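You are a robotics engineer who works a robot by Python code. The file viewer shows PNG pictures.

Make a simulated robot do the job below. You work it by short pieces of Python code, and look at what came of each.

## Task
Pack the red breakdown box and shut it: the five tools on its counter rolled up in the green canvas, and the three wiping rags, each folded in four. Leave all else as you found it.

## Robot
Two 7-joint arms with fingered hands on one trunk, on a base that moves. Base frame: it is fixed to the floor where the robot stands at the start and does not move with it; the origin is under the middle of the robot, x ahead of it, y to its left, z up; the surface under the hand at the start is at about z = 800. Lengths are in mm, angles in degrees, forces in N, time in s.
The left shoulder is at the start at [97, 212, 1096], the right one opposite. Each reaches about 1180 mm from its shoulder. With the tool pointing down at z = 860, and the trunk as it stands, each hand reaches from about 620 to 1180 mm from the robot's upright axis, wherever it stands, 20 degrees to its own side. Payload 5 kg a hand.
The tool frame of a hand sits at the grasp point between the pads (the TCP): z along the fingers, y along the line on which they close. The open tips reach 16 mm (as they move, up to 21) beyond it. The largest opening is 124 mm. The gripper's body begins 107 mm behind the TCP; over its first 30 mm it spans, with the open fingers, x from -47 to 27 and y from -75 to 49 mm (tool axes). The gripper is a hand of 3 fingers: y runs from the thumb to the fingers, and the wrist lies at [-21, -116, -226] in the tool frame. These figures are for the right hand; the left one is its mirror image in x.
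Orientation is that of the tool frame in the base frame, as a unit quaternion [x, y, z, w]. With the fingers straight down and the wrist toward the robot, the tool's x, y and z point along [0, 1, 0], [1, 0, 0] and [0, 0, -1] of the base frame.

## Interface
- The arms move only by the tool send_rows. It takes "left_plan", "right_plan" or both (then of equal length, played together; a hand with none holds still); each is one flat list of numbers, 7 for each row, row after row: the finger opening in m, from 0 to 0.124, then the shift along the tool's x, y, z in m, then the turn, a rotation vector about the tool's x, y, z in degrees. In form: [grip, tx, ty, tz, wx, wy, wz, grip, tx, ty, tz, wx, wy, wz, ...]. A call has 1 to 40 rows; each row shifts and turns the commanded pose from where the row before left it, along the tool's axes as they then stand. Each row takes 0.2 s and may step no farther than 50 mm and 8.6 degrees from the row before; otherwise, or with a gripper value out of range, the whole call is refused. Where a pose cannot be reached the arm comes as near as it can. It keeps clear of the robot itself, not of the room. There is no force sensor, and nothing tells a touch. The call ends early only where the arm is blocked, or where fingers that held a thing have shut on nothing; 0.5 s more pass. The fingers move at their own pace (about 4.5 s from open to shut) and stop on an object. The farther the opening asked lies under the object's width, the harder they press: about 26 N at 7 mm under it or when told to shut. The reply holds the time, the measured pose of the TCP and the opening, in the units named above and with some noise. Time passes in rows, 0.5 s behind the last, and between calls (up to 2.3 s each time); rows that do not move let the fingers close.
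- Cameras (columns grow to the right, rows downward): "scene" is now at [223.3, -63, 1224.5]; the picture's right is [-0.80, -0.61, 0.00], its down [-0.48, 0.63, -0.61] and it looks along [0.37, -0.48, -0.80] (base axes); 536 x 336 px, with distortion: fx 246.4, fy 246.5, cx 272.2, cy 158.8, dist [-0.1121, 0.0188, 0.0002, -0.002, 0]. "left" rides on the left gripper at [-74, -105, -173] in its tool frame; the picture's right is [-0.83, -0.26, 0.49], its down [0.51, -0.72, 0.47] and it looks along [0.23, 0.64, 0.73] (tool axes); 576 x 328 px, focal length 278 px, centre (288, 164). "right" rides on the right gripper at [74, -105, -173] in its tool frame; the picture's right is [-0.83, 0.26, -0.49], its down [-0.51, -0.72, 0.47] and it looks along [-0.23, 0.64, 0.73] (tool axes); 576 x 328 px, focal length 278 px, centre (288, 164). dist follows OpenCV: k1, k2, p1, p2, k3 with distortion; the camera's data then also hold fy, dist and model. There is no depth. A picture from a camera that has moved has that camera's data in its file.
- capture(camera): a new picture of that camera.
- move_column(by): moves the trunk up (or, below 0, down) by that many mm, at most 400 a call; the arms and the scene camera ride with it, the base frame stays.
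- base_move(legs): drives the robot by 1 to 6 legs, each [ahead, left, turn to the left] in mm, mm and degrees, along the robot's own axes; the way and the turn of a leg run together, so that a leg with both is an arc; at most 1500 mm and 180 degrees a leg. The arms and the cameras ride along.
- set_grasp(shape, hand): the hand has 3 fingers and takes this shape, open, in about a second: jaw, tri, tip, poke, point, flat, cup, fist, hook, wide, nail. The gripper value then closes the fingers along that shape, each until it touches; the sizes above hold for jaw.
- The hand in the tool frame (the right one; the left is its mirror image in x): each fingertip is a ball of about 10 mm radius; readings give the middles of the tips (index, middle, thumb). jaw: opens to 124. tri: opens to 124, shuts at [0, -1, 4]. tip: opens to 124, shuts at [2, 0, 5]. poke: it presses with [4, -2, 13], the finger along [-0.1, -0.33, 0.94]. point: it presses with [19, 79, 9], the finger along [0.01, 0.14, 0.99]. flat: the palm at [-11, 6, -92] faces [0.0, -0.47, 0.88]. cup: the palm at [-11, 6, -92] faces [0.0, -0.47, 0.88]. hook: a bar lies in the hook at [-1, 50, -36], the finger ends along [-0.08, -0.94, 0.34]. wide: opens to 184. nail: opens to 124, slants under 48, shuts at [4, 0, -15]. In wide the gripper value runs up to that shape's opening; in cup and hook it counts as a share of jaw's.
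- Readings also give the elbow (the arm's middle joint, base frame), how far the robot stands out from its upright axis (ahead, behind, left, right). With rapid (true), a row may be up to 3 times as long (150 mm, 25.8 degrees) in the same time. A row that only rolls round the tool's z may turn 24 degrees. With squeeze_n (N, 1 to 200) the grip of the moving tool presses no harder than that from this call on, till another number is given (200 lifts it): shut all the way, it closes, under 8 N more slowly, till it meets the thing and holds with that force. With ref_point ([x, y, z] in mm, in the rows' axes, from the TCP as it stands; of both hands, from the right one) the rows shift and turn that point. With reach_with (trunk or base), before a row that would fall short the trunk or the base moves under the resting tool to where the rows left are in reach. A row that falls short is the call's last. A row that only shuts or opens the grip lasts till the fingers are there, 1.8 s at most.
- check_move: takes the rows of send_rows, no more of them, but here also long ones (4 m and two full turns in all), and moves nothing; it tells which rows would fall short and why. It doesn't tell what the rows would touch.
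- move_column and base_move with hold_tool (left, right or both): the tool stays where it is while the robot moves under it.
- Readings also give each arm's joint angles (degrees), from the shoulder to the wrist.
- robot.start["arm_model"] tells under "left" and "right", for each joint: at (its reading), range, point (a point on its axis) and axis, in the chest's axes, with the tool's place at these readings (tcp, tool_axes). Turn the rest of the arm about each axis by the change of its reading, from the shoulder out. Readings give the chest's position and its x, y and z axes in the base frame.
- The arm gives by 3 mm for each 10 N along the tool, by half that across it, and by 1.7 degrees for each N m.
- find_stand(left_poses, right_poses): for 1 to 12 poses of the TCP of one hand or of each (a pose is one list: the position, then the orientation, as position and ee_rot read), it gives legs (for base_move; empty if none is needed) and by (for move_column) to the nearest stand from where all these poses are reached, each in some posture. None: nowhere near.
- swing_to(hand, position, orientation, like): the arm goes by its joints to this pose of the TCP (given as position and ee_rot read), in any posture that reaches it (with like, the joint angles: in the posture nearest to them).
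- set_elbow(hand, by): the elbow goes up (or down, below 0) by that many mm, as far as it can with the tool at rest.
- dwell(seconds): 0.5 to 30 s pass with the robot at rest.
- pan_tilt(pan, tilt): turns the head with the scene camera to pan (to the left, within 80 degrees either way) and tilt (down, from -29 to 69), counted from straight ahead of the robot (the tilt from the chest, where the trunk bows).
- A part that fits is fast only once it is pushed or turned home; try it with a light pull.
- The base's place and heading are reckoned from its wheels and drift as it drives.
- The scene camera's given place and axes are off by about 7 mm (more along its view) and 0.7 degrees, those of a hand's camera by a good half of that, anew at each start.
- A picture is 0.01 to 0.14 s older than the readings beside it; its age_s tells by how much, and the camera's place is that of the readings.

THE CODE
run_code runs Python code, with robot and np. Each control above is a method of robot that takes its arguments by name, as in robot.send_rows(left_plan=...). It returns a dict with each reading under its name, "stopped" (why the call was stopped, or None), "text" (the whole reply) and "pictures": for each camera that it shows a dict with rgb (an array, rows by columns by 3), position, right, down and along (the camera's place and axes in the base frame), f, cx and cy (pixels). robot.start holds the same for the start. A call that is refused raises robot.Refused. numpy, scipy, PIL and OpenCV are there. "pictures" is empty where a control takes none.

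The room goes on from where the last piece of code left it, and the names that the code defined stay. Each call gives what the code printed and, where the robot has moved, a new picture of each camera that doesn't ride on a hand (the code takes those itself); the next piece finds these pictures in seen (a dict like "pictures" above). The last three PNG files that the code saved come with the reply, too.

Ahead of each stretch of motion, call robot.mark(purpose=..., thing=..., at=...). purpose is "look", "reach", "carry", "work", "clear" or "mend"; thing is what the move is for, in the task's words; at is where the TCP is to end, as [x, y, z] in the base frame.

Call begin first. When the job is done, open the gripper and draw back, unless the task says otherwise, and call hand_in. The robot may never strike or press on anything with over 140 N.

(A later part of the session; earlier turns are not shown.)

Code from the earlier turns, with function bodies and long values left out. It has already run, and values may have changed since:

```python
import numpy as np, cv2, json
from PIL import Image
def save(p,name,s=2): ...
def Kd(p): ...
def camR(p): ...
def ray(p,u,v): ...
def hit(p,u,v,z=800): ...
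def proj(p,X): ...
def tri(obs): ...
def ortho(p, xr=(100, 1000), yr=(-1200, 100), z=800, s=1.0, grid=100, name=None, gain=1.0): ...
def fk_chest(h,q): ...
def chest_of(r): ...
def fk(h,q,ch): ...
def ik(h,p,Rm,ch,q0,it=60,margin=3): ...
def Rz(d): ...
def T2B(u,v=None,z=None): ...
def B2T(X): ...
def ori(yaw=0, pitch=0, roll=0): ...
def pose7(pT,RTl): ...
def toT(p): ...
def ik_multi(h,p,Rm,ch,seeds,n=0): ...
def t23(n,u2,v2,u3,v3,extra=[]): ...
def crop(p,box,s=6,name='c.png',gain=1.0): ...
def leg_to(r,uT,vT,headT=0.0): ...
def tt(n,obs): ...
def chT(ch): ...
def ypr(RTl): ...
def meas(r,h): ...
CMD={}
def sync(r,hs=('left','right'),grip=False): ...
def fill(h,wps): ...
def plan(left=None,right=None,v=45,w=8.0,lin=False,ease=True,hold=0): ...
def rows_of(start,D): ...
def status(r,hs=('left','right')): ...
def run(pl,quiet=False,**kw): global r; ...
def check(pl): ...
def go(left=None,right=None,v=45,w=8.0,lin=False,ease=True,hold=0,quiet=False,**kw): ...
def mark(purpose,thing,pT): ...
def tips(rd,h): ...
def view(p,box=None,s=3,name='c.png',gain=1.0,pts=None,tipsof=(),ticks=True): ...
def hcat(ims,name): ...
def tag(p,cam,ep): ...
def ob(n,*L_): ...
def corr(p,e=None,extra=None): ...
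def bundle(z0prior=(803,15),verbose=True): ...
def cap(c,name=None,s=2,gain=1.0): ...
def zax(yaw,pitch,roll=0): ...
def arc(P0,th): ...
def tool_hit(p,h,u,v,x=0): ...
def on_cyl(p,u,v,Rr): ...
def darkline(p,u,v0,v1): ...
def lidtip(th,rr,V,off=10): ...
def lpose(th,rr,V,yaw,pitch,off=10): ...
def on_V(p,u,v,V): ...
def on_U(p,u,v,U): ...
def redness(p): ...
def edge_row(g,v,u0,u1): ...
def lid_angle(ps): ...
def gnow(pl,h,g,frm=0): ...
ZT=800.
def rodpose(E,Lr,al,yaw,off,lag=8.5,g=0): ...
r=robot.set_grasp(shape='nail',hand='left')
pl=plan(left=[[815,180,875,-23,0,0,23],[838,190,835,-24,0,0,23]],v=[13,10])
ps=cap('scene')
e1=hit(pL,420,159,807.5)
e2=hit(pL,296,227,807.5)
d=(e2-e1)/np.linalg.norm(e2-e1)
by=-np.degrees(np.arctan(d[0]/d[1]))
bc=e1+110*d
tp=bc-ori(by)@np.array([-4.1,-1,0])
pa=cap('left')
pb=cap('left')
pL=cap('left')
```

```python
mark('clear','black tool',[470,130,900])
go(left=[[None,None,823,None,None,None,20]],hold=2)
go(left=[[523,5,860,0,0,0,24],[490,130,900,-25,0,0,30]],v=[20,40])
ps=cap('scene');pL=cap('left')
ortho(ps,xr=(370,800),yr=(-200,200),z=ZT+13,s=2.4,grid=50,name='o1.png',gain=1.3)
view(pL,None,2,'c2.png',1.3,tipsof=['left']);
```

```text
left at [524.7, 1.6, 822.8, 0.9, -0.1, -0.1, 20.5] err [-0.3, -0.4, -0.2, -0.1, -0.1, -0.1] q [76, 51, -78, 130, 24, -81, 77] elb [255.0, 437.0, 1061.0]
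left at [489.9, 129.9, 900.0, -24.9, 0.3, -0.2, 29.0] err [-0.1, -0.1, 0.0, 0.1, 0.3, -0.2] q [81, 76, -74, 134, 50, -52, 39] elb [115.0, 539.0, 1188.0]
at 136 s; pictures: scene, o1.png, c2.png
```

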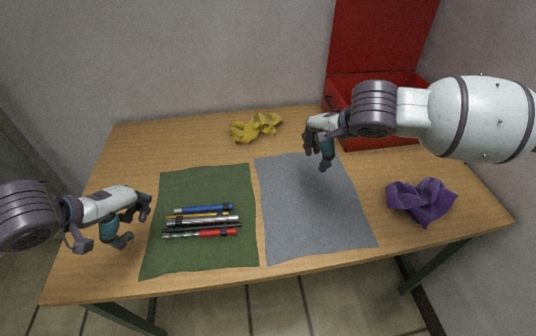

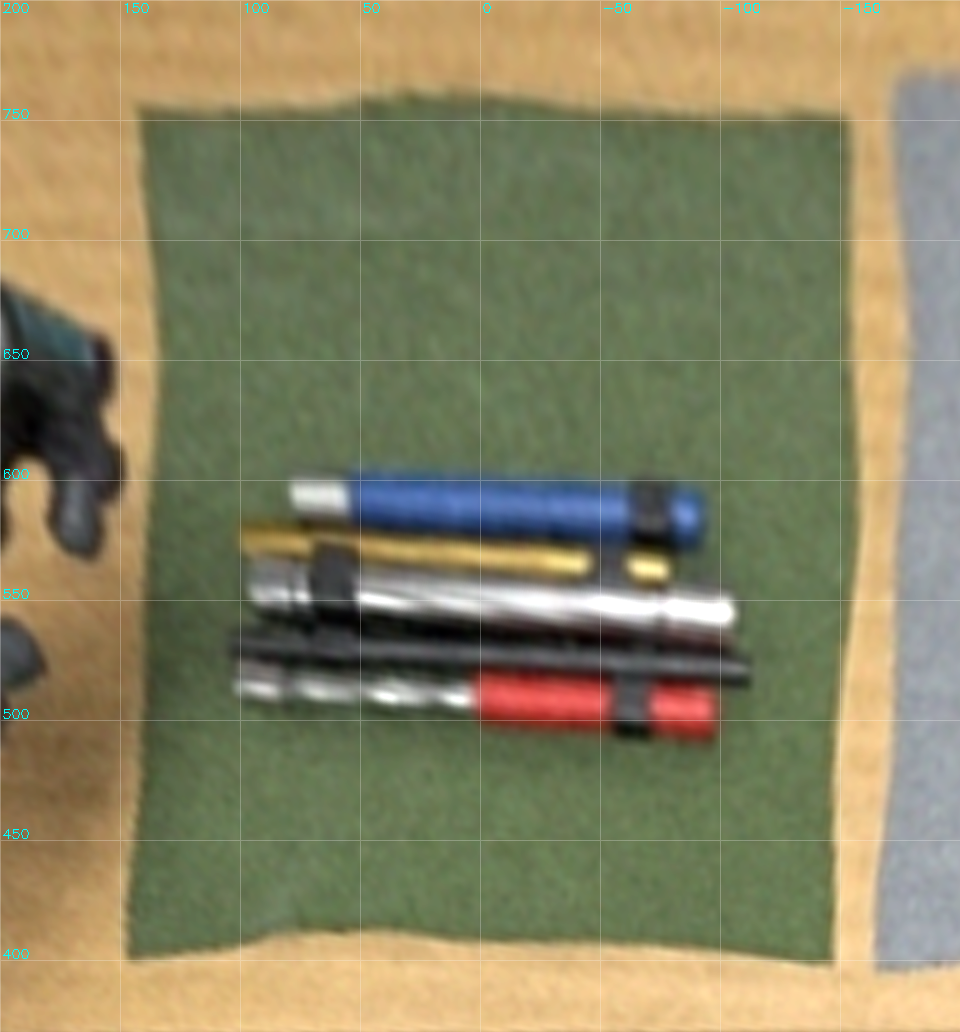

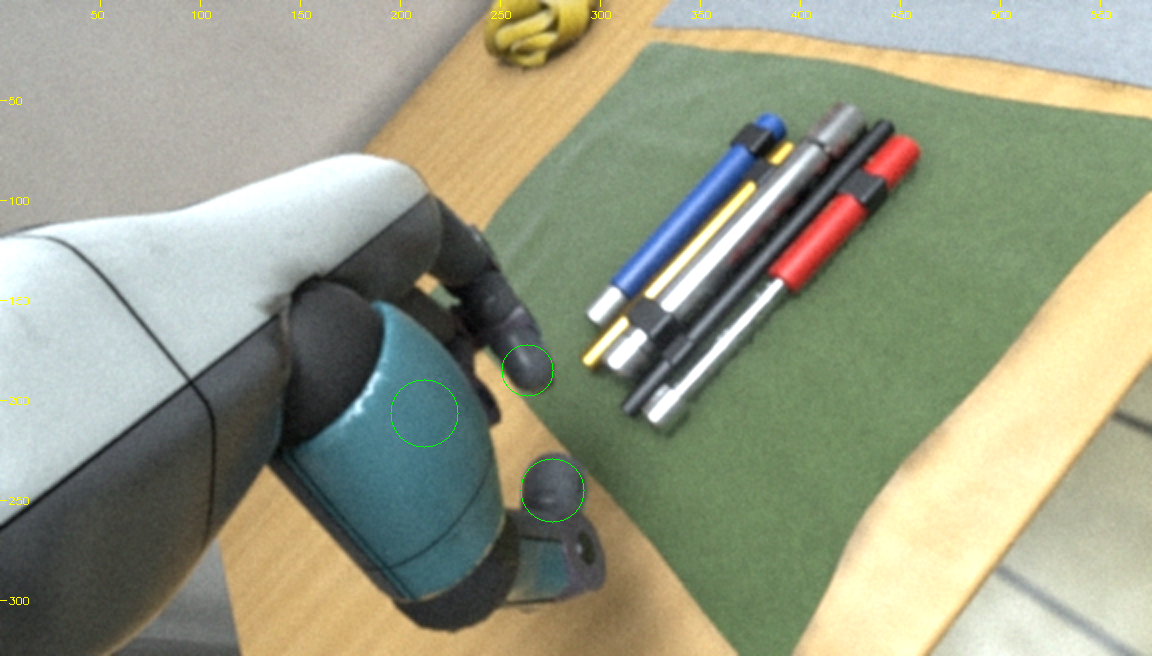

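```python
def pinch_pose(edge,yaw,op,z,pitch=4,out=9):
    # thumb centre 'out' mm before the point 'edge' along the closing direction
    d=Rz(yaw)@np.array([1,0,0.]); c=np.array([edge[0],edge[1],0.])+d*(op/2+9.5-out)
    return [c[0],c[1],z,yaw,pitch,0,op]
r=robot.set_grasp(shape='jaw',hand='left'); CMD['left'][6]=124
mark('reach','near edge of the green canvas',[430,-85,815])
wl=pinch_pose([413,92],-20,34,852); wr=pinch_pose([409,-92],20,34,852)
pl=plan(left=[[450,105,880,-21,2,0,34],wl],right=[[470,-150,900,18,2,0,34],wr],v=[20,10]); gnow(pl,'left',34); check(pl); run(pl)
pL=cap('left');pR=cap('right')
view(pL,None,2,'c1.png',1.3,tipsof=['left']); view(pR,None,2,'c2.png',1.3,tipsof=['right'])
hcat([ortho(pL,xr=(360,520),yr=(-60,180),z=802,s=3,grid=20,gain=1.3),ortho(pR,xr=(360,520),yr=(-180,60),z=801,s=3,grid=20,gain=1.3)],'o1.png')
```

```text
check(22 rows): every row is in reach
left fingertips at the last pose, as now bent (base frame): [[478.0, -127.0, 851.0], [496.0, -112.0, 852.0], [378.0, -29.0, 844.0]]
right fingertips at the last pose, as now bent (base frame): [[398.0, -226.0, 849.0], [397.0, -251.0, 849.0], [333.0, -233.0, 846.0]]
left at [430.0, 85.9, 851.6, -20.0, 4.4, 0.2, 33.3] err [0.5, -0.2, -0.4, 0.0, 0.4, 0.2] q [72, 75, -79, 142, 24, -55, 60] elb [110.0, 533.0, 1158.0]
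right at [425.9, -85.6, 852.5, 19.8, 3.8, 0.1, 35.0] err [0.5, 0.4, 0.5, -0.2, -0.2, 0.1] q [92, 36, -100, 139, 19, -88, 89] elb [416.0, -581.0, 1094.0]
at 142 s; pictures: scene, c1.png, c2.png, o1.png
```

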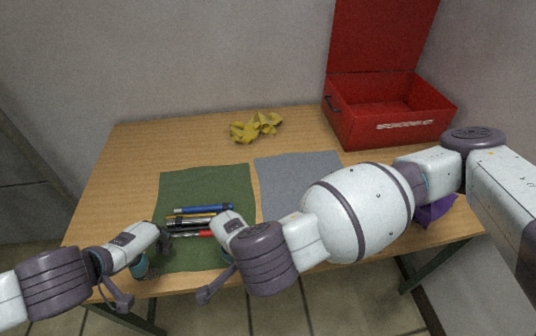

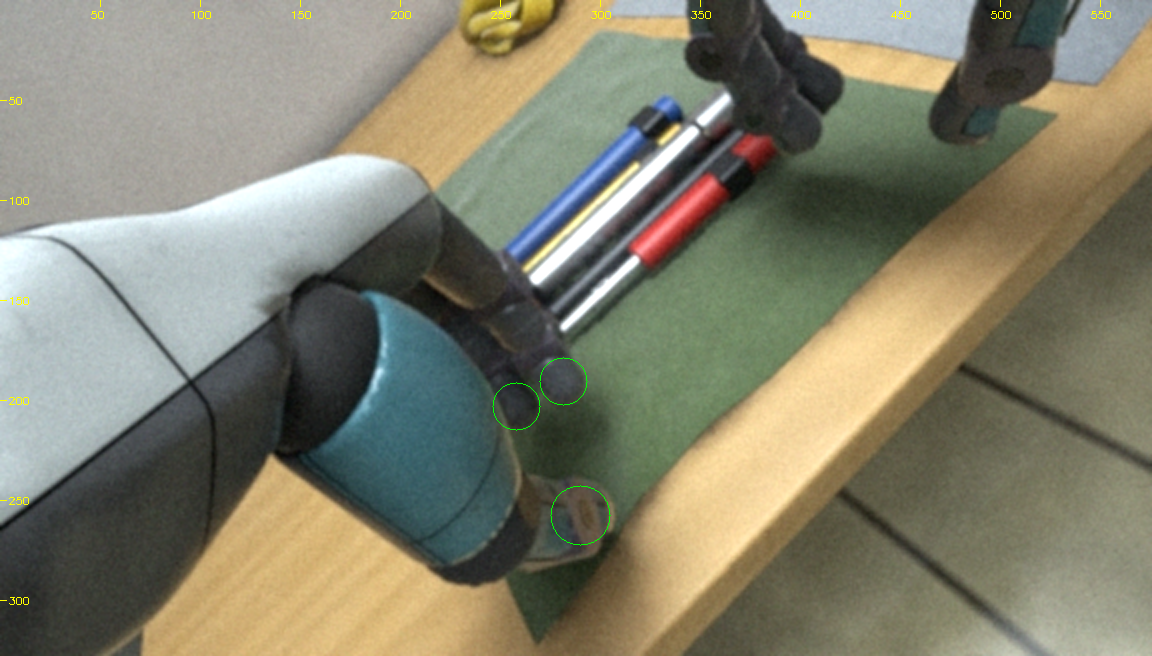

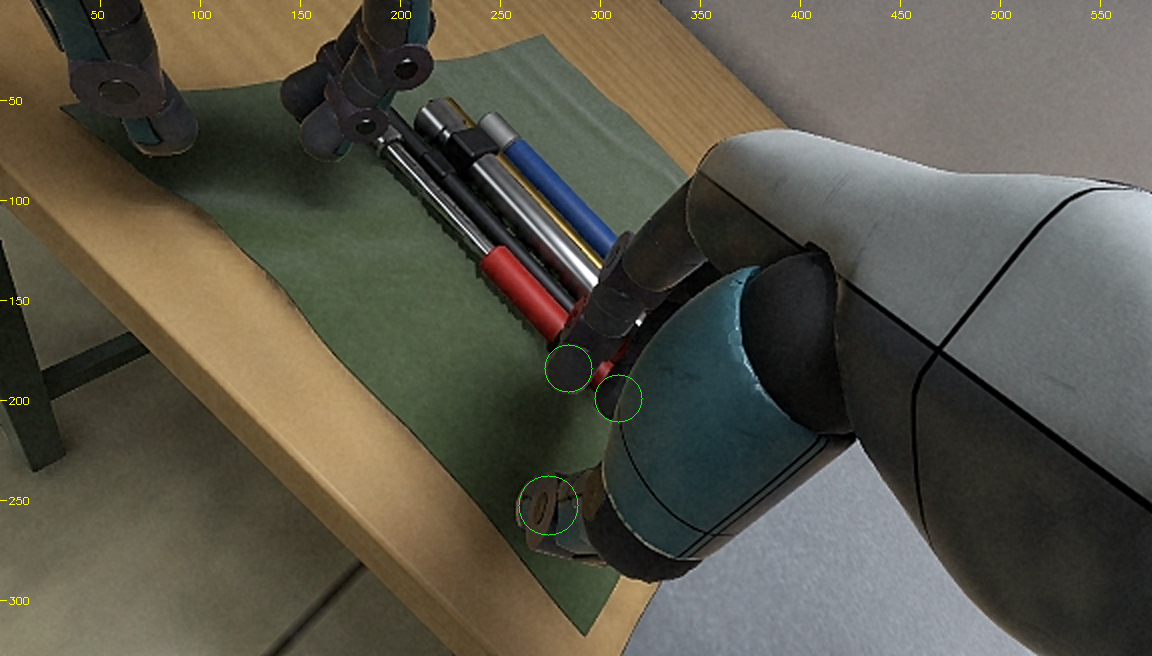

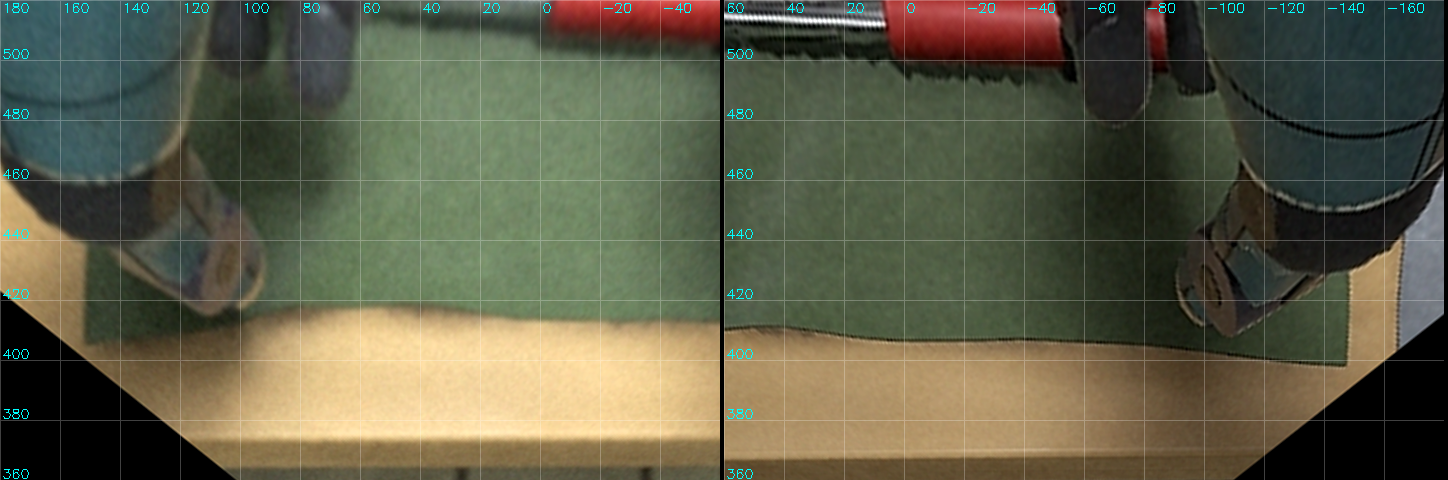

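```python
wl=pinch_pose([414,92],-20,34,815); wr=pinch_pose([403,-92],20,34,812.5)
go(left=[wl],right=[wr],v=14)
print(tips(r,'left').round(1),tips(r,'right').round(1))
pL=cap('left');pR=cap('right')
hcat([view(pL,(200,120,400,328),3.5,None,1.3,tipsof=['left']),view(pR,(170,120,370,328),3.5,None,1.5,tipsof=['right'])],'c1.png')
hcat([view(pL,(330,0,576,130),3,None,1.3),view(pR,(0,0,246,130),3,None,1.5)],'c2.png')
```

```text
left at [429.1, 85.0, 820.6, -20.1, 3.8, 0.2, 34.0] err [-1.3, -1.0, 5.6, -0.1, -0.2, 0.2] q [69, 73, -80, 140, 20, -54, 61] elb [113.0, 529.0, 1144.0]
right at [418.2, -85.4, 815.9, 19.8, 4.1, 0.1, 35.0] err [-1.2, 0.6, 3.4, -0.2, 0.1, 0.1] q [89, 36, -104, 137, 14, -86, 90] elb [409.0, -578.0, 1077.0]
[[451.1  67.9 817.2]
 [460.1  89.6 818.1]
 [403.5  94.4 815.8]] [[440.6 -67.4 813.9]
 [449.4 -91.1 813. ]
 [393.1 -95.1 811.2]]
at 144 s; pictures: scene, c1.png, c2.png
```

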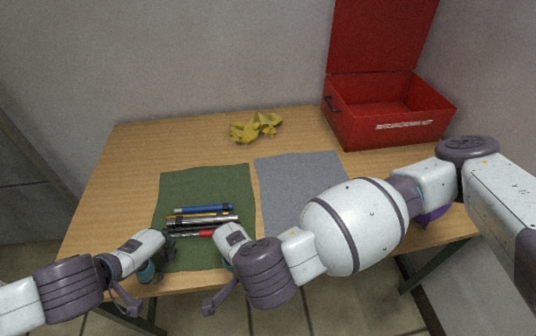

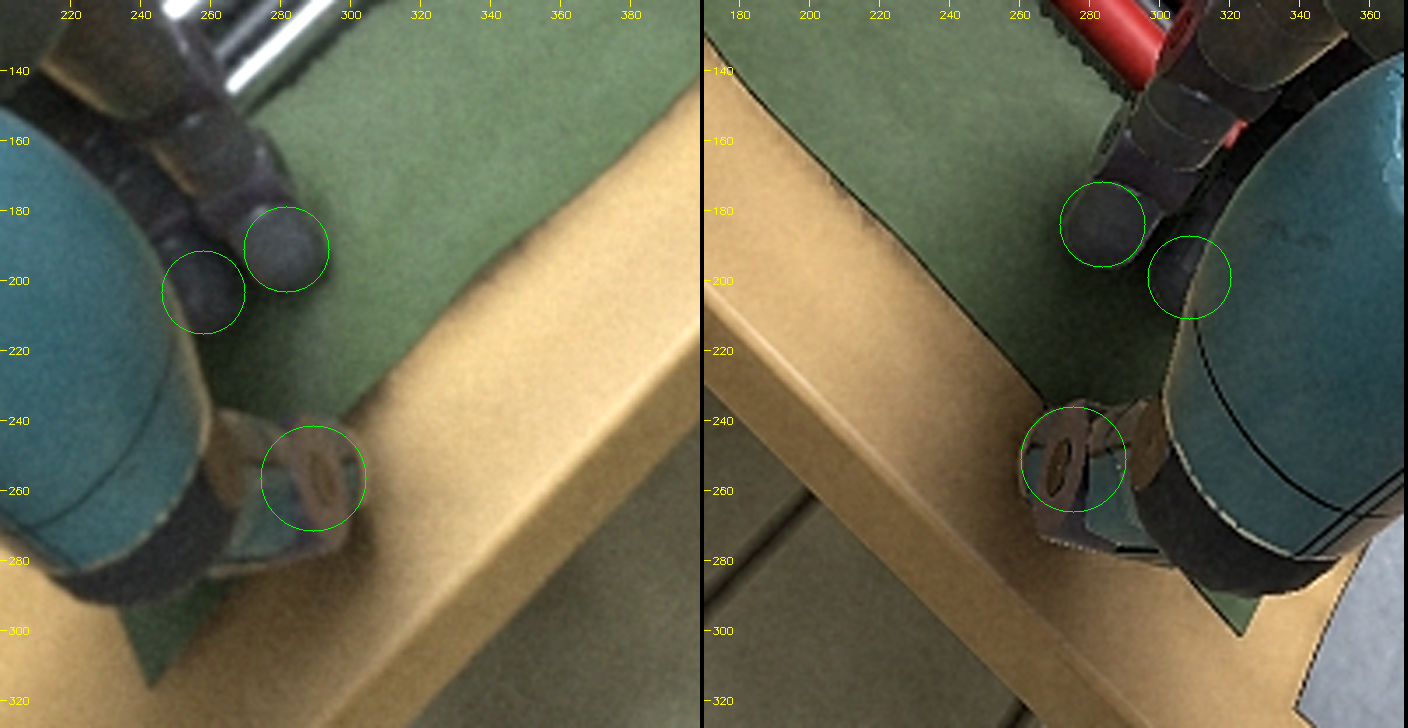

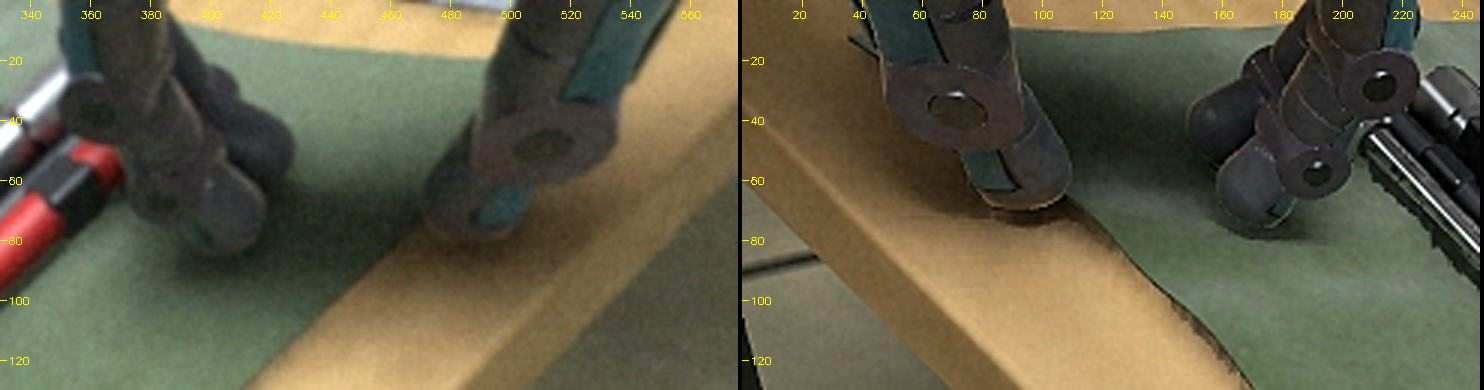

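```python
def close_rows(spec,rate=5.0,extra=3):
    # spec: {hand:(fixed, dz)}; fixed=+1 fingers stay, -1 thumb stays, 0 symmetric
    N=int(np.ceil(max(CMD[h][6] for h in spec)/rate)); out={}
    for h,(fx,dz) in spec.items():
        c=CMD[h].copy(); y=ori(*c[3:6])[:,1].copy(); y[2]=0; D=[]
        for i in range(1,N+extra+1):
            g=max(0,c[6]-rate*i); d=c.copy(); d[6]=g; d[:3]+=fx*y*(c[6]-max(g,2))/2; d[2]+=dz*min(1,i/2); D.append(d)
        out[h]=np.array(D)
    return out
mark('work','near edge of the green canvas',[435,-80,813])
run(close_rows({'left':(1,2.5),'right':(1,0.5)}),squeeze_n=25)
print(r['left_fingertips'],r['right_fingertips'])
pL=cap('left');pR=cap('right')
hcat([view(pL,(200,120,400,328),3.5,None,1.3),view(pR,(170,120,370,328),3.5,None,1.5)],'c1.png')
hcat([view(pL,(330,0,576,130),3,None,1.3),view(pR,(0,0,246,130),3,None,1.5)],'c2.png')
```

```text
left at [445.4, 80.6, 818.0, -20.0, 4.3, 0.2, 4.0] err [0.0, 0.1, 0.5, 0.0, 0.3, 0.2] q [70, 72, -79, 138, 20, -54, 60] elb [124.0, 525.0, 1135.0]
right at [434.3, -79.8, 814.6, 19.8, 4.1, 0.1, 0.0] err [-0.1, 0.8, 1.6, -0.2, 0.1, 0.1] q [90, 35, -102, 135, 15, -85, 90] elb [412.0, -575.0, 1078.0]
[[-8.7, 9.6, 3.9], [16.0, 5.0, 1.7], [0.1, -1.5, 0.2]] [[10.3, 3.4, 5.6], [-14.6, 2.2, 4.1], [-1.0, -4.7, 4.3]]
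at 146 s; pictures: scene, c1.png, c2.png
```

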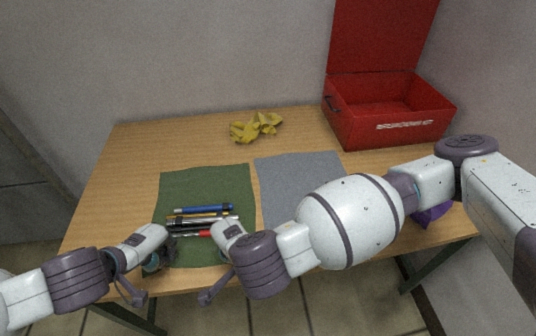

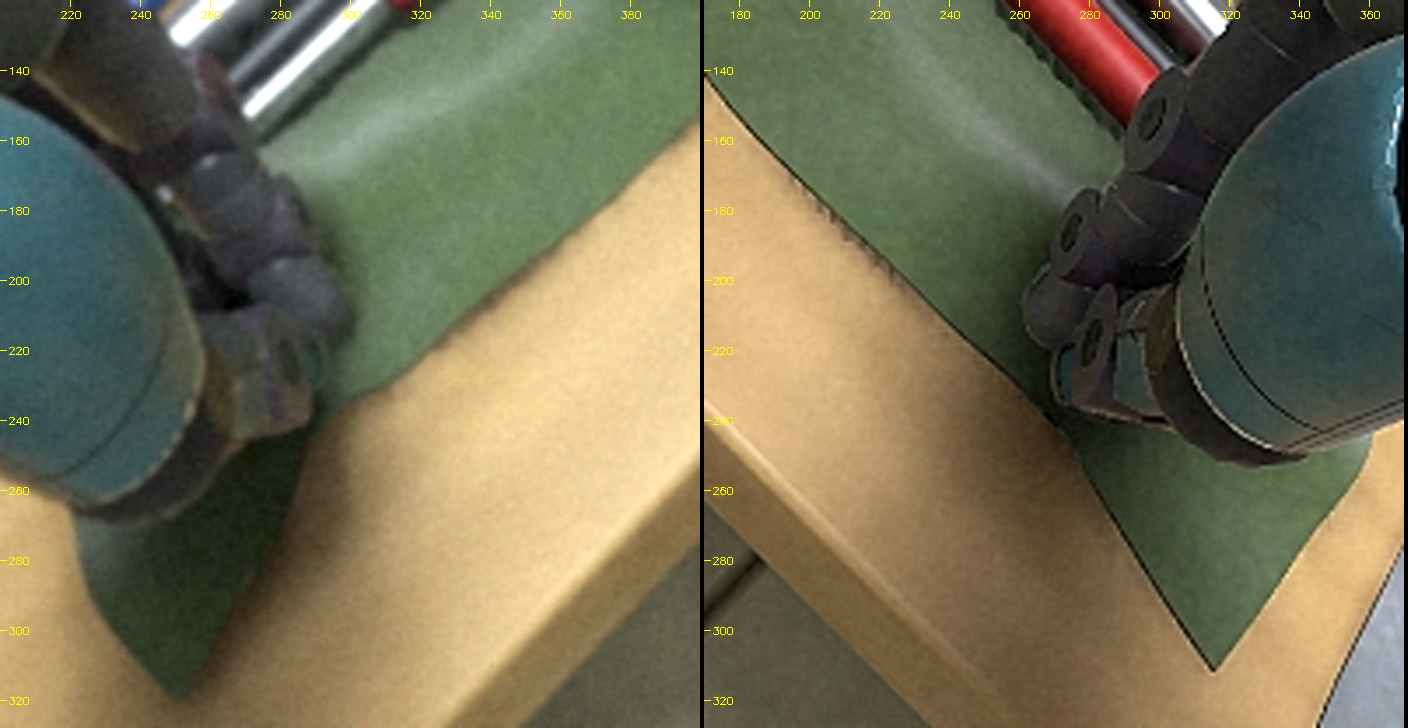

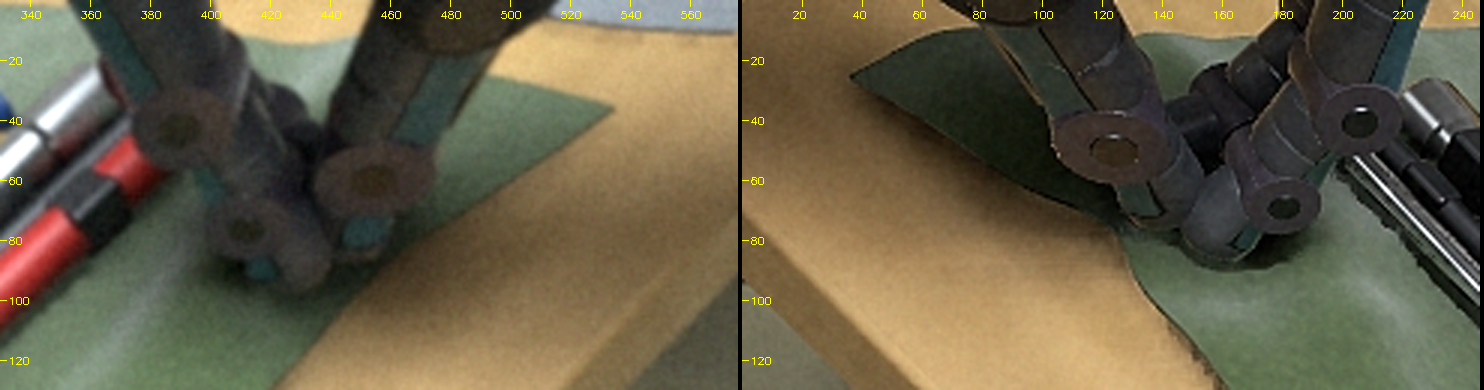

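```python
view(pR,(20,0,220,130),7,'c1.png',2.2,tipsof=['left'])
view(pL,(350,0,560,130),7,'c2.png',1.7,tipsof=['right'])
hcat([ortho(pL,xr=(360,520),yr=(-60,180),z=803,s=3,grid=20,gain=1.3),ortho(pR,xr=(360,520),yr=(-180,60),z=801,s=3,grid=20,gain=1.3)],'o1.png')
print(tips(r,'left').round(1),tips(r,'right').round(1))
```

```text
[[451.7  69.1 814.8]
 [455.7  93.9 816.7]
 [444.1  81.2 817.7]] [[434.4 -68.8 809.3]
 [441.6 -92.7 810.7]
 [430.6 -82.2 810. ]]
at 146 s; pictures: c1.png, c2.png, o1.png
```

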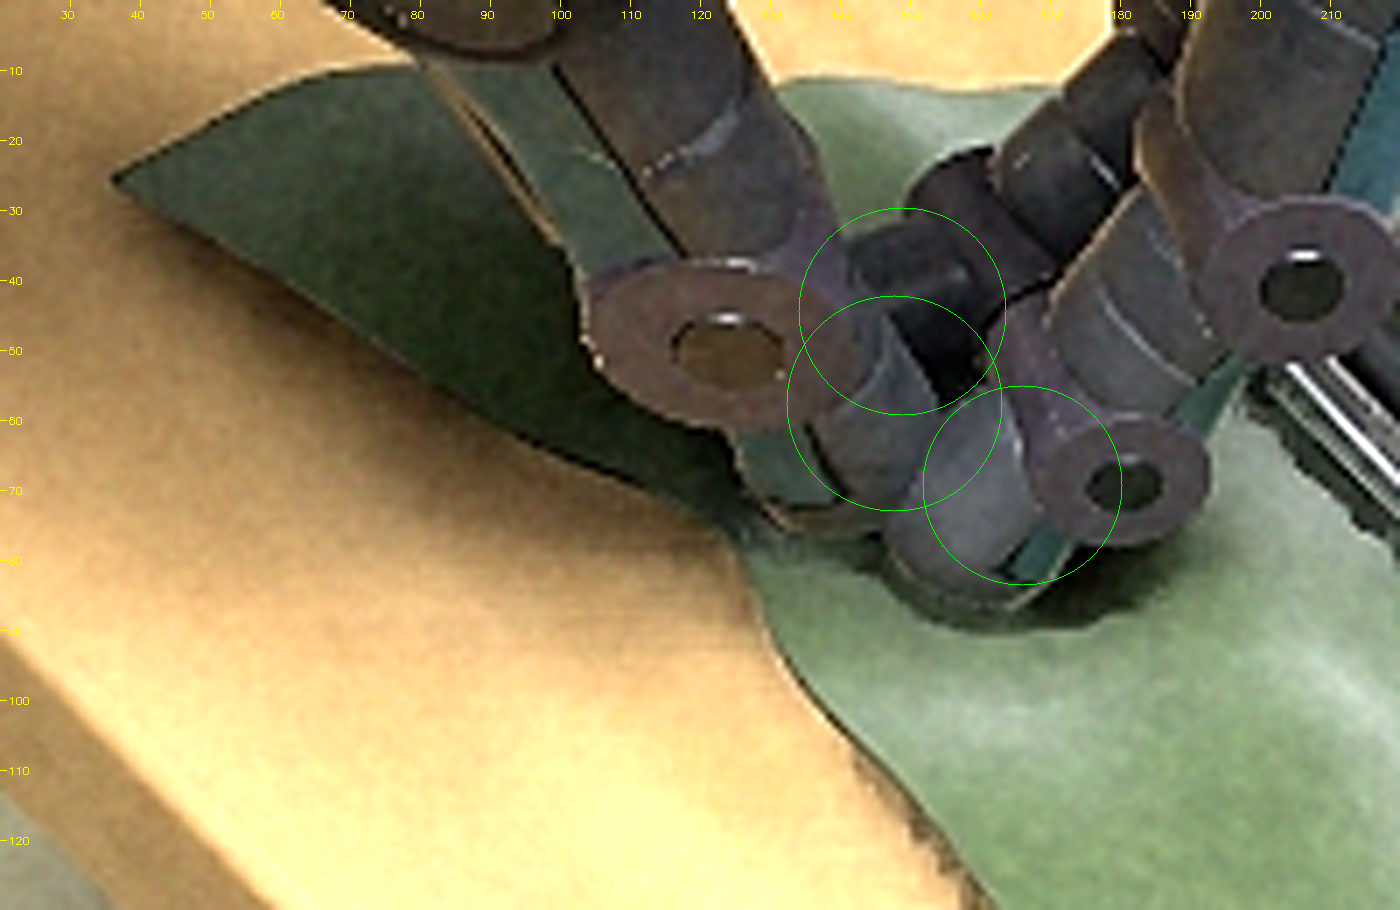

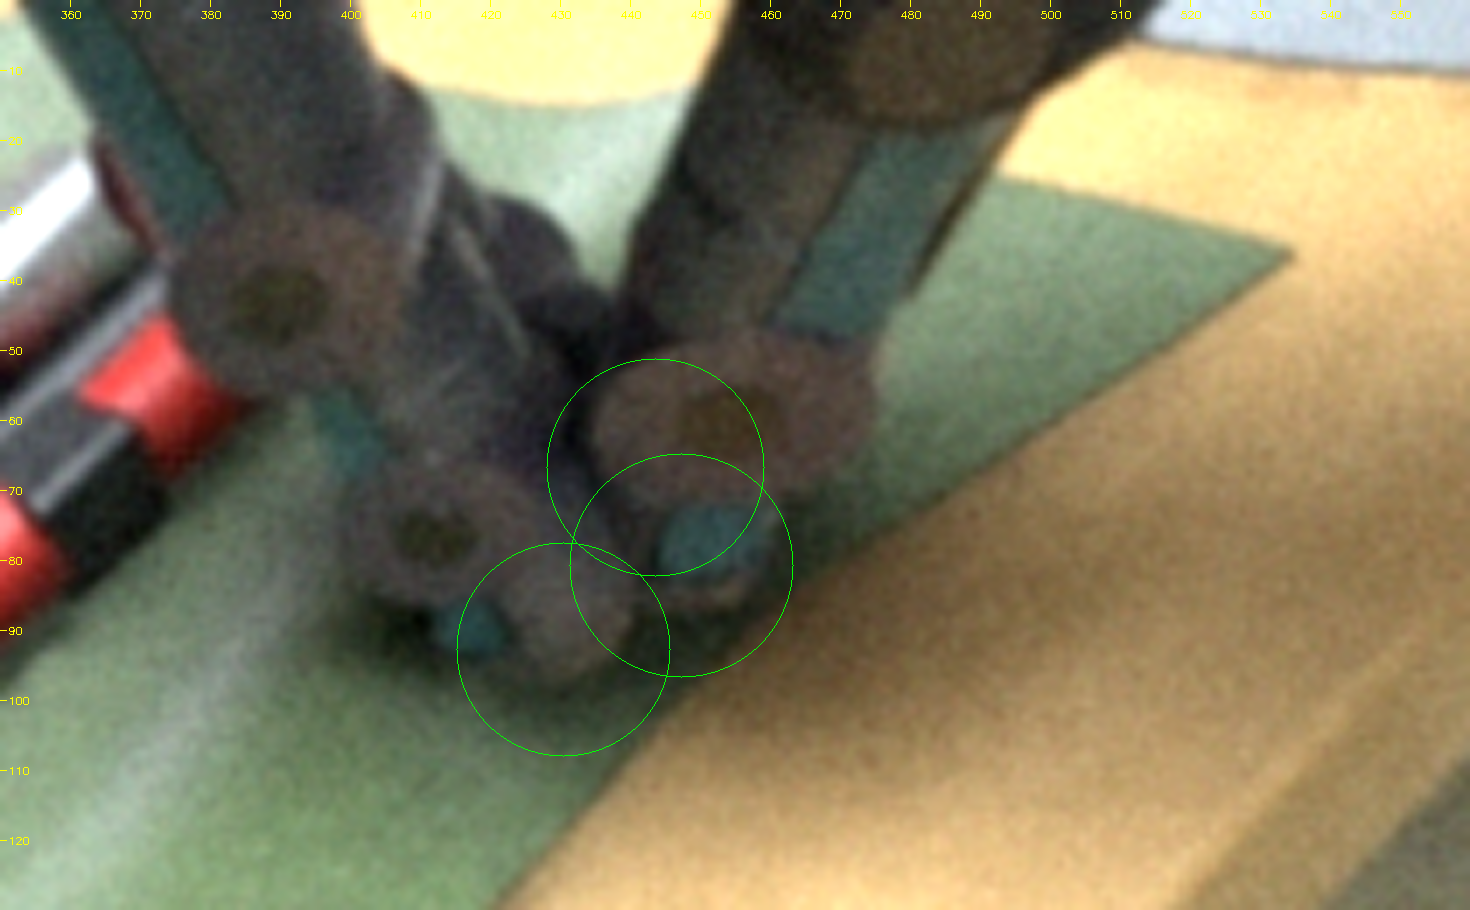

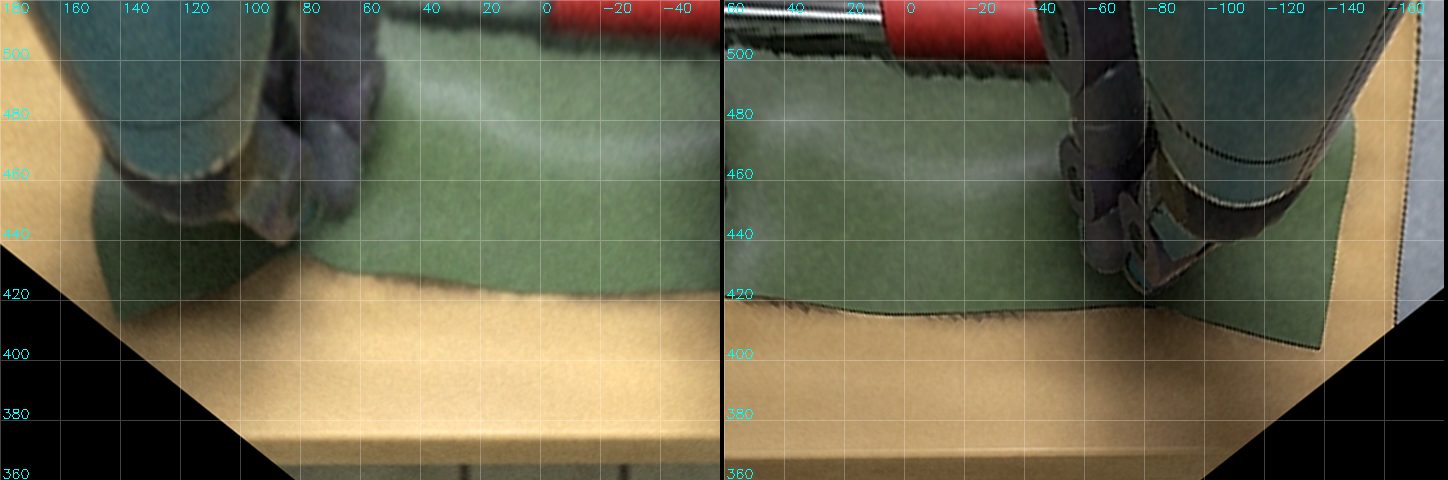

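```python
def by_thumb(th,yaw,pitch,g,roll=0):
    return [*(np.array(th)-ori(yaw,pitch,roll)@np.array([0,-(g/2+9.5),3.8])),yaw,pitch,roll,g]
mark('mend','near edge of the green canvas',[455,-75,812])
tl=tips(r,'left')[2].copy(); tr=tips(r,'right')[2].copy(); tl[2]=815.0; tr[2]=810
tl[:2]-=Rz(-20)[:2,0]*2; tr[:2]-=Rz(20)[:2,0]*1
Dl=[by_thumb(tl,-20,p_,g) for p_,g in ((8,2),(12,7),(13,12),(13,17),(13,22),(12,27),(10,32),(6,32),(2,32))]+[by_thumb(tl-[0,0,1],-20,-1,32)]
Dr=[by_thumb(tr,20,p_,g) for p_,g in ((8,2),(12,7),(13,12),(13,17),(13,22),(12,27),(10,32),(6,32),(2,32))]+[by_thumb(tr-[0,0,1],20,-1,32)]
run({'left':np.array(Dl),'right':np.array(Dr)})
print(tips(r,'left').round(1),tips(r,'right').round(1))
def duo(name='c2.png'):
    global pL,pR
    pL=cap('left');pR=cap('right')
    a=np.hstack([view(pL,(200,0,576,328),2,None,1.3),view(pR,(0,0,376,328),2,None,1.7)]); Image.fromarray(a).save(name)
duo('c1.png')
run(close_rows({'left':(1,0),'right':(1,0)}),squeeze_n=25)
print(r['left_fingertips'],r['right_fingertips'])
duo('c2.png')
```

```text
left at [466.0, 72.2, 820.1, -20.0, -0.2, 0.2, 33.7] err [-0.2, -0.9, 2.7, -0.0, 0.8, 0.2] q [75, 68, -80, 135, 30, -58, 56] elb [156.0, 513.0, 1128.0]
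right at [454.4, -73.8, 817.7, 19.7, 0.1, -0.2, 33.7] err [0.8, 0.0, 5.3, -0.3, 1.1, -0.2] q [92, 34, -101, 132, 23, -83, 87] elb [424.0, -566.0, 1092.0]
[[484.7  56.1 816. ]
 [494.   78.7 815.5]
 [440.2  81.3 817.2]] [[475.7 -56.4 813.1]
 [482.8 -80.4 813.9]
 [428.8 -82.9 814.2]]
left at [480.9, 67.0, 819.2, -20.0, -0.6, -0.1, 0.0] err [0.6, -1.1, 1.8, -0.0, 0.4, -0.1] q [76, 66, -79, 133, 31, -58, 55] elb [168.0, 507.0, 1122.0]
right at [467.7, -68.2, 814.1, 19.8, -0.7, 0.2, 0.0] err [-0.0, 0.5, 1.7, -0.2, 0.3, 0.2] q [92, 34, -100, 129, 25, -81, 86] elb [425.0, -563.0, 1093.0]
[[-5.9, 6.4, 4.7], [15.9, 3.2, 3.7], [2.3, -4.8, 4.1]] [[4.4, 7.0, 5.5], [-14.2, 1.8, 5.1], [-2.0, -5.6, 4.9]]
at 153 s; pictures: scene, c1.png, c2.png
```

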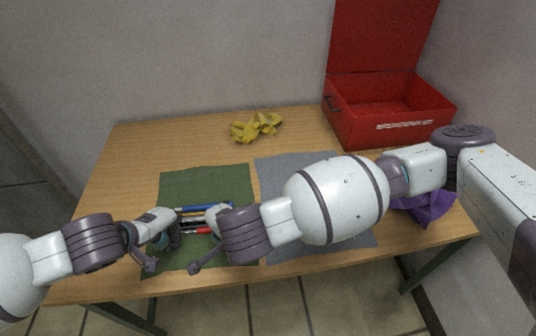

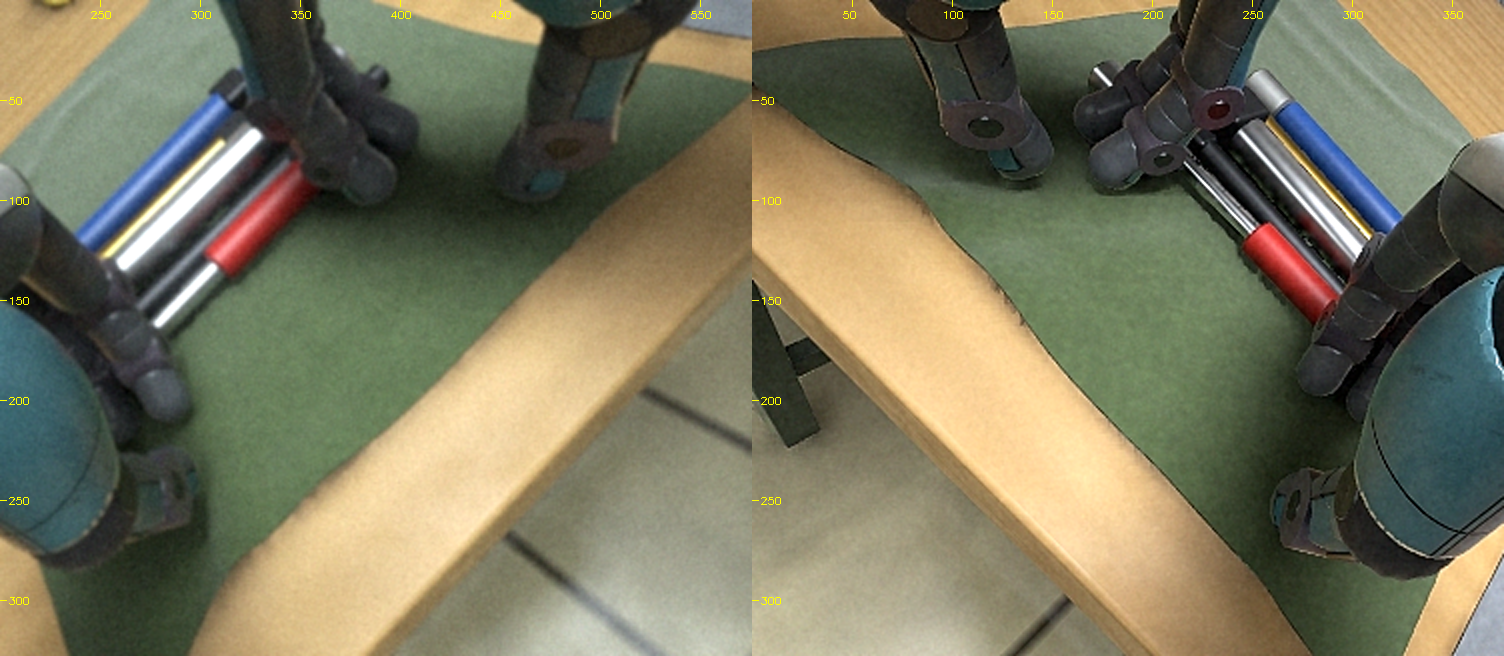

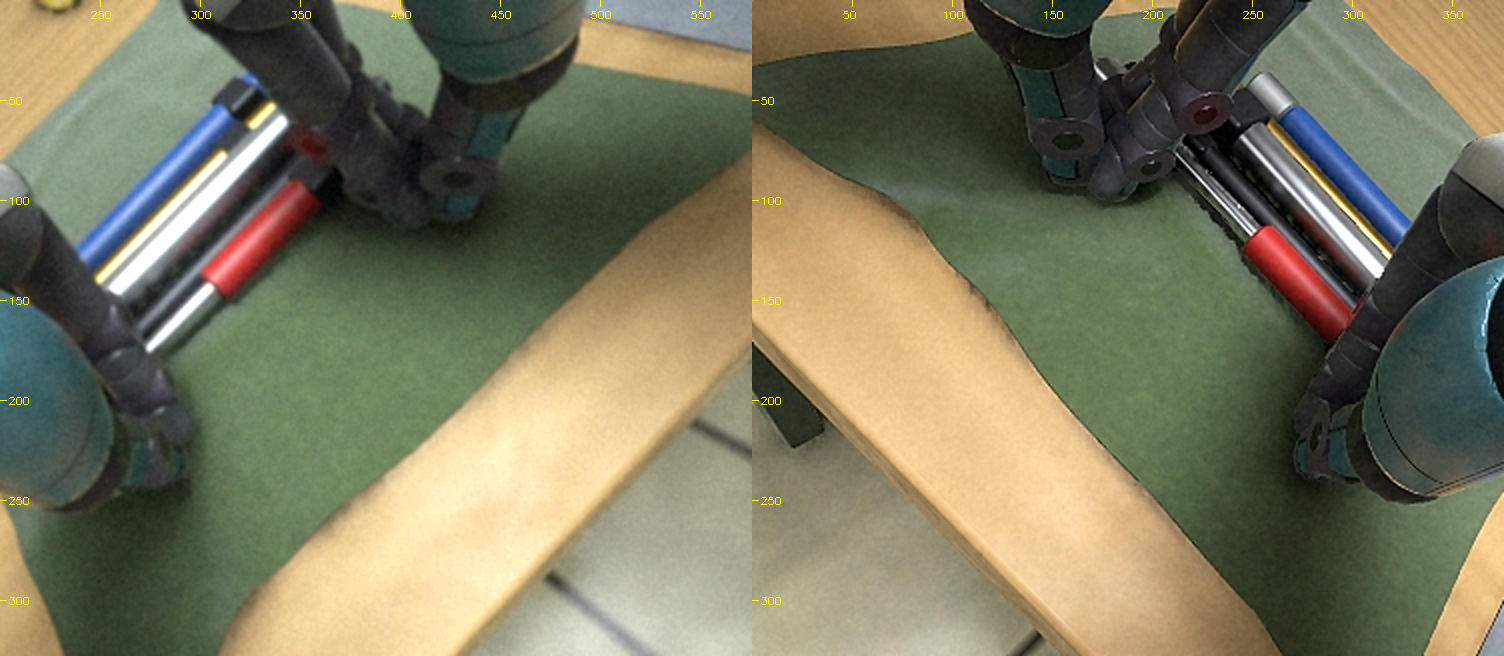

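```python
def edge_U(p,Vs,z,u0=385,u1=450):
    out=[]
    for V in Vs:
        Us=np.arange(u0,u1,0.5); uv=(proj(p,np.stack([Us,np.full(len(Us),V),np.full(len(Us),z)],1))-0.5).astype(np.float32)
        c=cv2.remap(p['rgb'].astype(np.float32),uv[None,:,0],uv[None,:,1],cv2.INTER_LINEAR)[0]; g=(c[:,1]-c[:,0])/(c.sum(1)+1)
        i=np.where(g>-0.01)[0]; out.append(float(Us[i[0]]) if len(i) else None)
    return out
print(edge_U(pL,[60,75,90,105],804),edge_U(pR,[-60,-75,-90,-105],801))
wl=pinch_pose([414,92],-20,42,816,3.5,10); wr=pinch_pose([403,-92],20,42,811.5,3.5,10)
pl=plan(left=[[470,72,832,-20,1,0,42],[*wl[:2],834,*wl[3:]]],right=[[458,-73,829,20,1,0,42],[*wr[:2],830,*wr[3:]]],v=6); gnow(pl,'left',42);gnow(pl,'right',42); run(pl,quiet=True)
duo('c1.png'); print(edge_U(pL,[40,60,75,90,105],804),edge_U(pR,[-40,-60,-75,-90,-105],801))
go(left=[wl],right=[wr],v=9)
print(tips(r,'left').round(1),tips(r,'right').round(1))
def close_to(spec,g1,rate=4.0):
    N=int(np.ceil(max(CMD[h][6]-g1 for h in spec)/rate)); out={}
    for h,(fx,dz,dp) in spec.items():
        c=CMD[h].copy(); y=ori(*c[3:6])[:,1].copy(); y[2]=0; D=[]
        for i in range(1,N+1):
            f=i/N; d=c.copy(); d[6]=c[6]+(g1-c[6])*f; d[:3]+=fx*y*(c[6]-d[6])/2; d[2]+=dz*f; d[4]+=dp*f; D.append(d)
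        out[h]=np.array(D)
    return out
run(close_to({'left':(1,-2,1),'right':(1,-2,1)},22),squeeze_n=25)
print(tips(r,'left').round(1),tips(r,'right').round(1))
duo('c2.png')
```

```text
[385.0, 385.0, 385.0, 385.0] [411.0, 410.0, 385.0, 385.0]
[419.5, 419.5, 421.5, 422.5, 433.5] [411.0, 408.5, 407.5, 411.5, 407.5]
left at [432.6, 84.4, 820.5, -20.0, 2.8, 0.1, 43.2] err [-0.7, -0.6, 4.5, -0.0, -0.7, 0.1] q [71, 73, -80, 139, 22, -54, 60] elb [120.0, 527.0, 1144.0]
right at [421.3, -84.1, 815.5, 19.9, 3.2, 0.2, 41.6] err [-0.9, 0.9, 4.0, -0.1, -0.3, 0.2] q [89, 35, -103, 136, 15, -86, 90] elb [410.0, -578.0, 1077.0]
[[458.9  65.4 816.9]
 [467.5  89.  818.4]
 [403.4  96.  815.8]] [[446.7 -66.2 812. ]
 [455.7 -88.4 812.3]
 [392.6 -94.5 810.3]]
STOP: stopped in row 5 (right hand): the held thing left the tool; the commanded pose is now the measured one ['stopped in row 5 (right hand): the held thing left the tool; the commanded pose is now the measured one']
left at [443.5, 80.8, 818.8, -20.2, 4.3, -0.0, 13.5] err [0.9, -0.7, 4.8, -0.2, -0.2, -0.0] q [71, 72, -80, 138, 20, -53, 61] elb [124.0, 526.0, 1139.0]
right at [434.7, -79.5, 817.1, 19.8, 4.6, 0.3, 22.4] err [3.0, 2.0, 7.6, -0.2, 0.1, 0.3] q [90, 35, -103, 135, 14, -85, 90] elb [413.0, -575.0, 1080.0]
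Traceback (most recent call last):
  File "code59", line 23, in <module>
    run(close_to({'left':(1,-2,1),'right':(1,-2,1)},22),squeeze_n=25)
    ~~~^^^^^^^^^^^^^^^^^^^^^^^^^^^^^^^^^^^^^^^^^^^^^^^^^^^^^^^^^^^^^^
  File "code11", line 76, in run
    status(r,pl.keys()); raise RuntimeError('stopped '+str(r['stopped']))
                         ^^^^^^^^^^^^^^^^^^^^^^^^^^^^^^^^^^^^^^^^^^^^^^^^
RuntimeError: stopped stopped in row 5 (right hand): the held thing left the tool; the commanded pose is now the measured one
at 159 s; pictures: scene, c1.png
```

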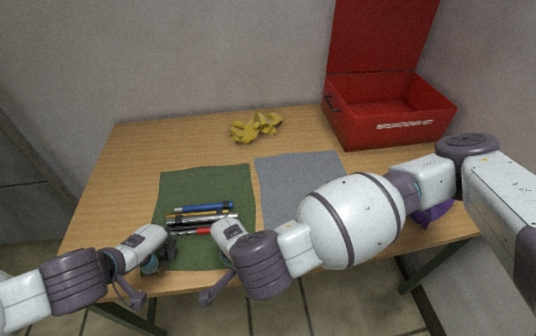

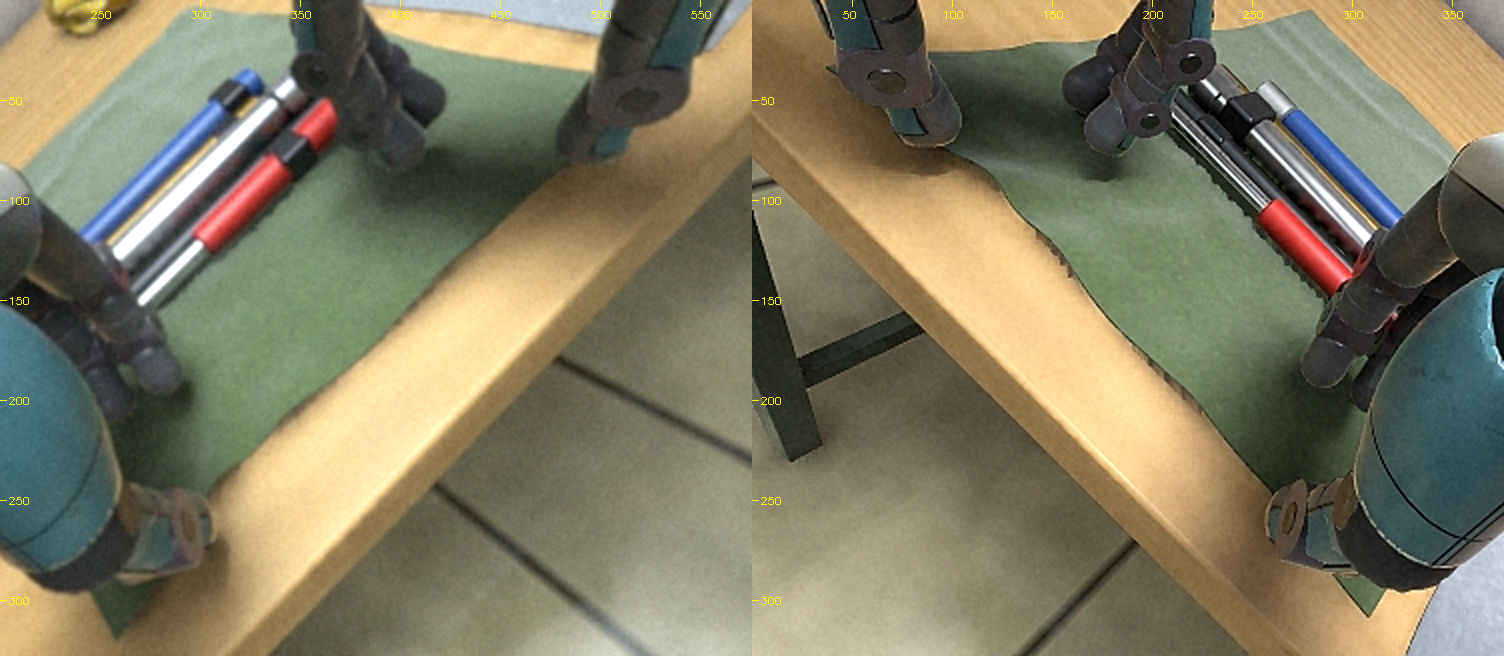

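```python
print(r['text'])
print(tips(r,'left').round(1),tips(r,'right').round(1))
duo('c2.png')
hcat([view(pR,(30,0,230,130),4,None,2.2),view(pL,(350,0,550,130),4,None,1.7)],'c1.png')
```

```text
t: 158.8
left_position: [442.6, -85.8, 818.8]
left_ee_rot: [0.911, 0.41, 0.015, 0.034]
left_grip_width: 13.5
left_shape: jaw
left_fingertips: [[-8.1, 14.8, 3.9], [15.2, 16.2, 3.7], [-0.2, -11.0, 1.8]]
left_joint angles: [70.8, 71.9, -80.1, 138.4, 20.4, -53.3, 60.9]
left_elbow: [306.1, 445.0, 1138.8]
right_position: [376.1, -232.0, 817.1]
right_ee_rot: [0.716, 0.697, 0.03, 0.027]
right_grip_width: 22.4
right_shape: jaw
right_fingertips: [[8.8, 21.5, 4.7], [-15.4, 21.2, 5.8], [0.1, -25.0, 4.0]]
right_joint angles: [90.1, 35.2, -102.9, 135.3, 14.4, -84.9, 90.1]
right_elbow: [176.2, -686.1, 1080.1]
left joints allow a turn about the tool's z of: [260.0, -70.0]
right joints allow a turn about the tool's z of: [70.0, -80.0]
trunk travel left (down, up): [-455.0, 109.0]
robot x, y, heading: [-93.0, -113.7, -18.6]
stands out: [570.0, 260.0, 730.0, 540.0]
chest position: [-46.2, -128.4, 1270.4]
chest axes: [[0.8582, -0.2863, -0.426], [0.3164, 0.9486, 0.0001], [0.4041, -0.1349, 0.9047]]
head pan, tilt: [-12.1, 45.0]
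stopped in row 5 (right hand): the held thing left the tool; the commanded pose is now the measured one
[[454.9  68.  816. ]
 [464.2  89.4 816.3]
 [433.3  84.4 816.2]] [[452.2 -63.9 814.2]
 [460.2 -86.7 812.9]
 [411.5 -87.7 811.1]]
at 159 s; pictures: c2.png, c1.png
```

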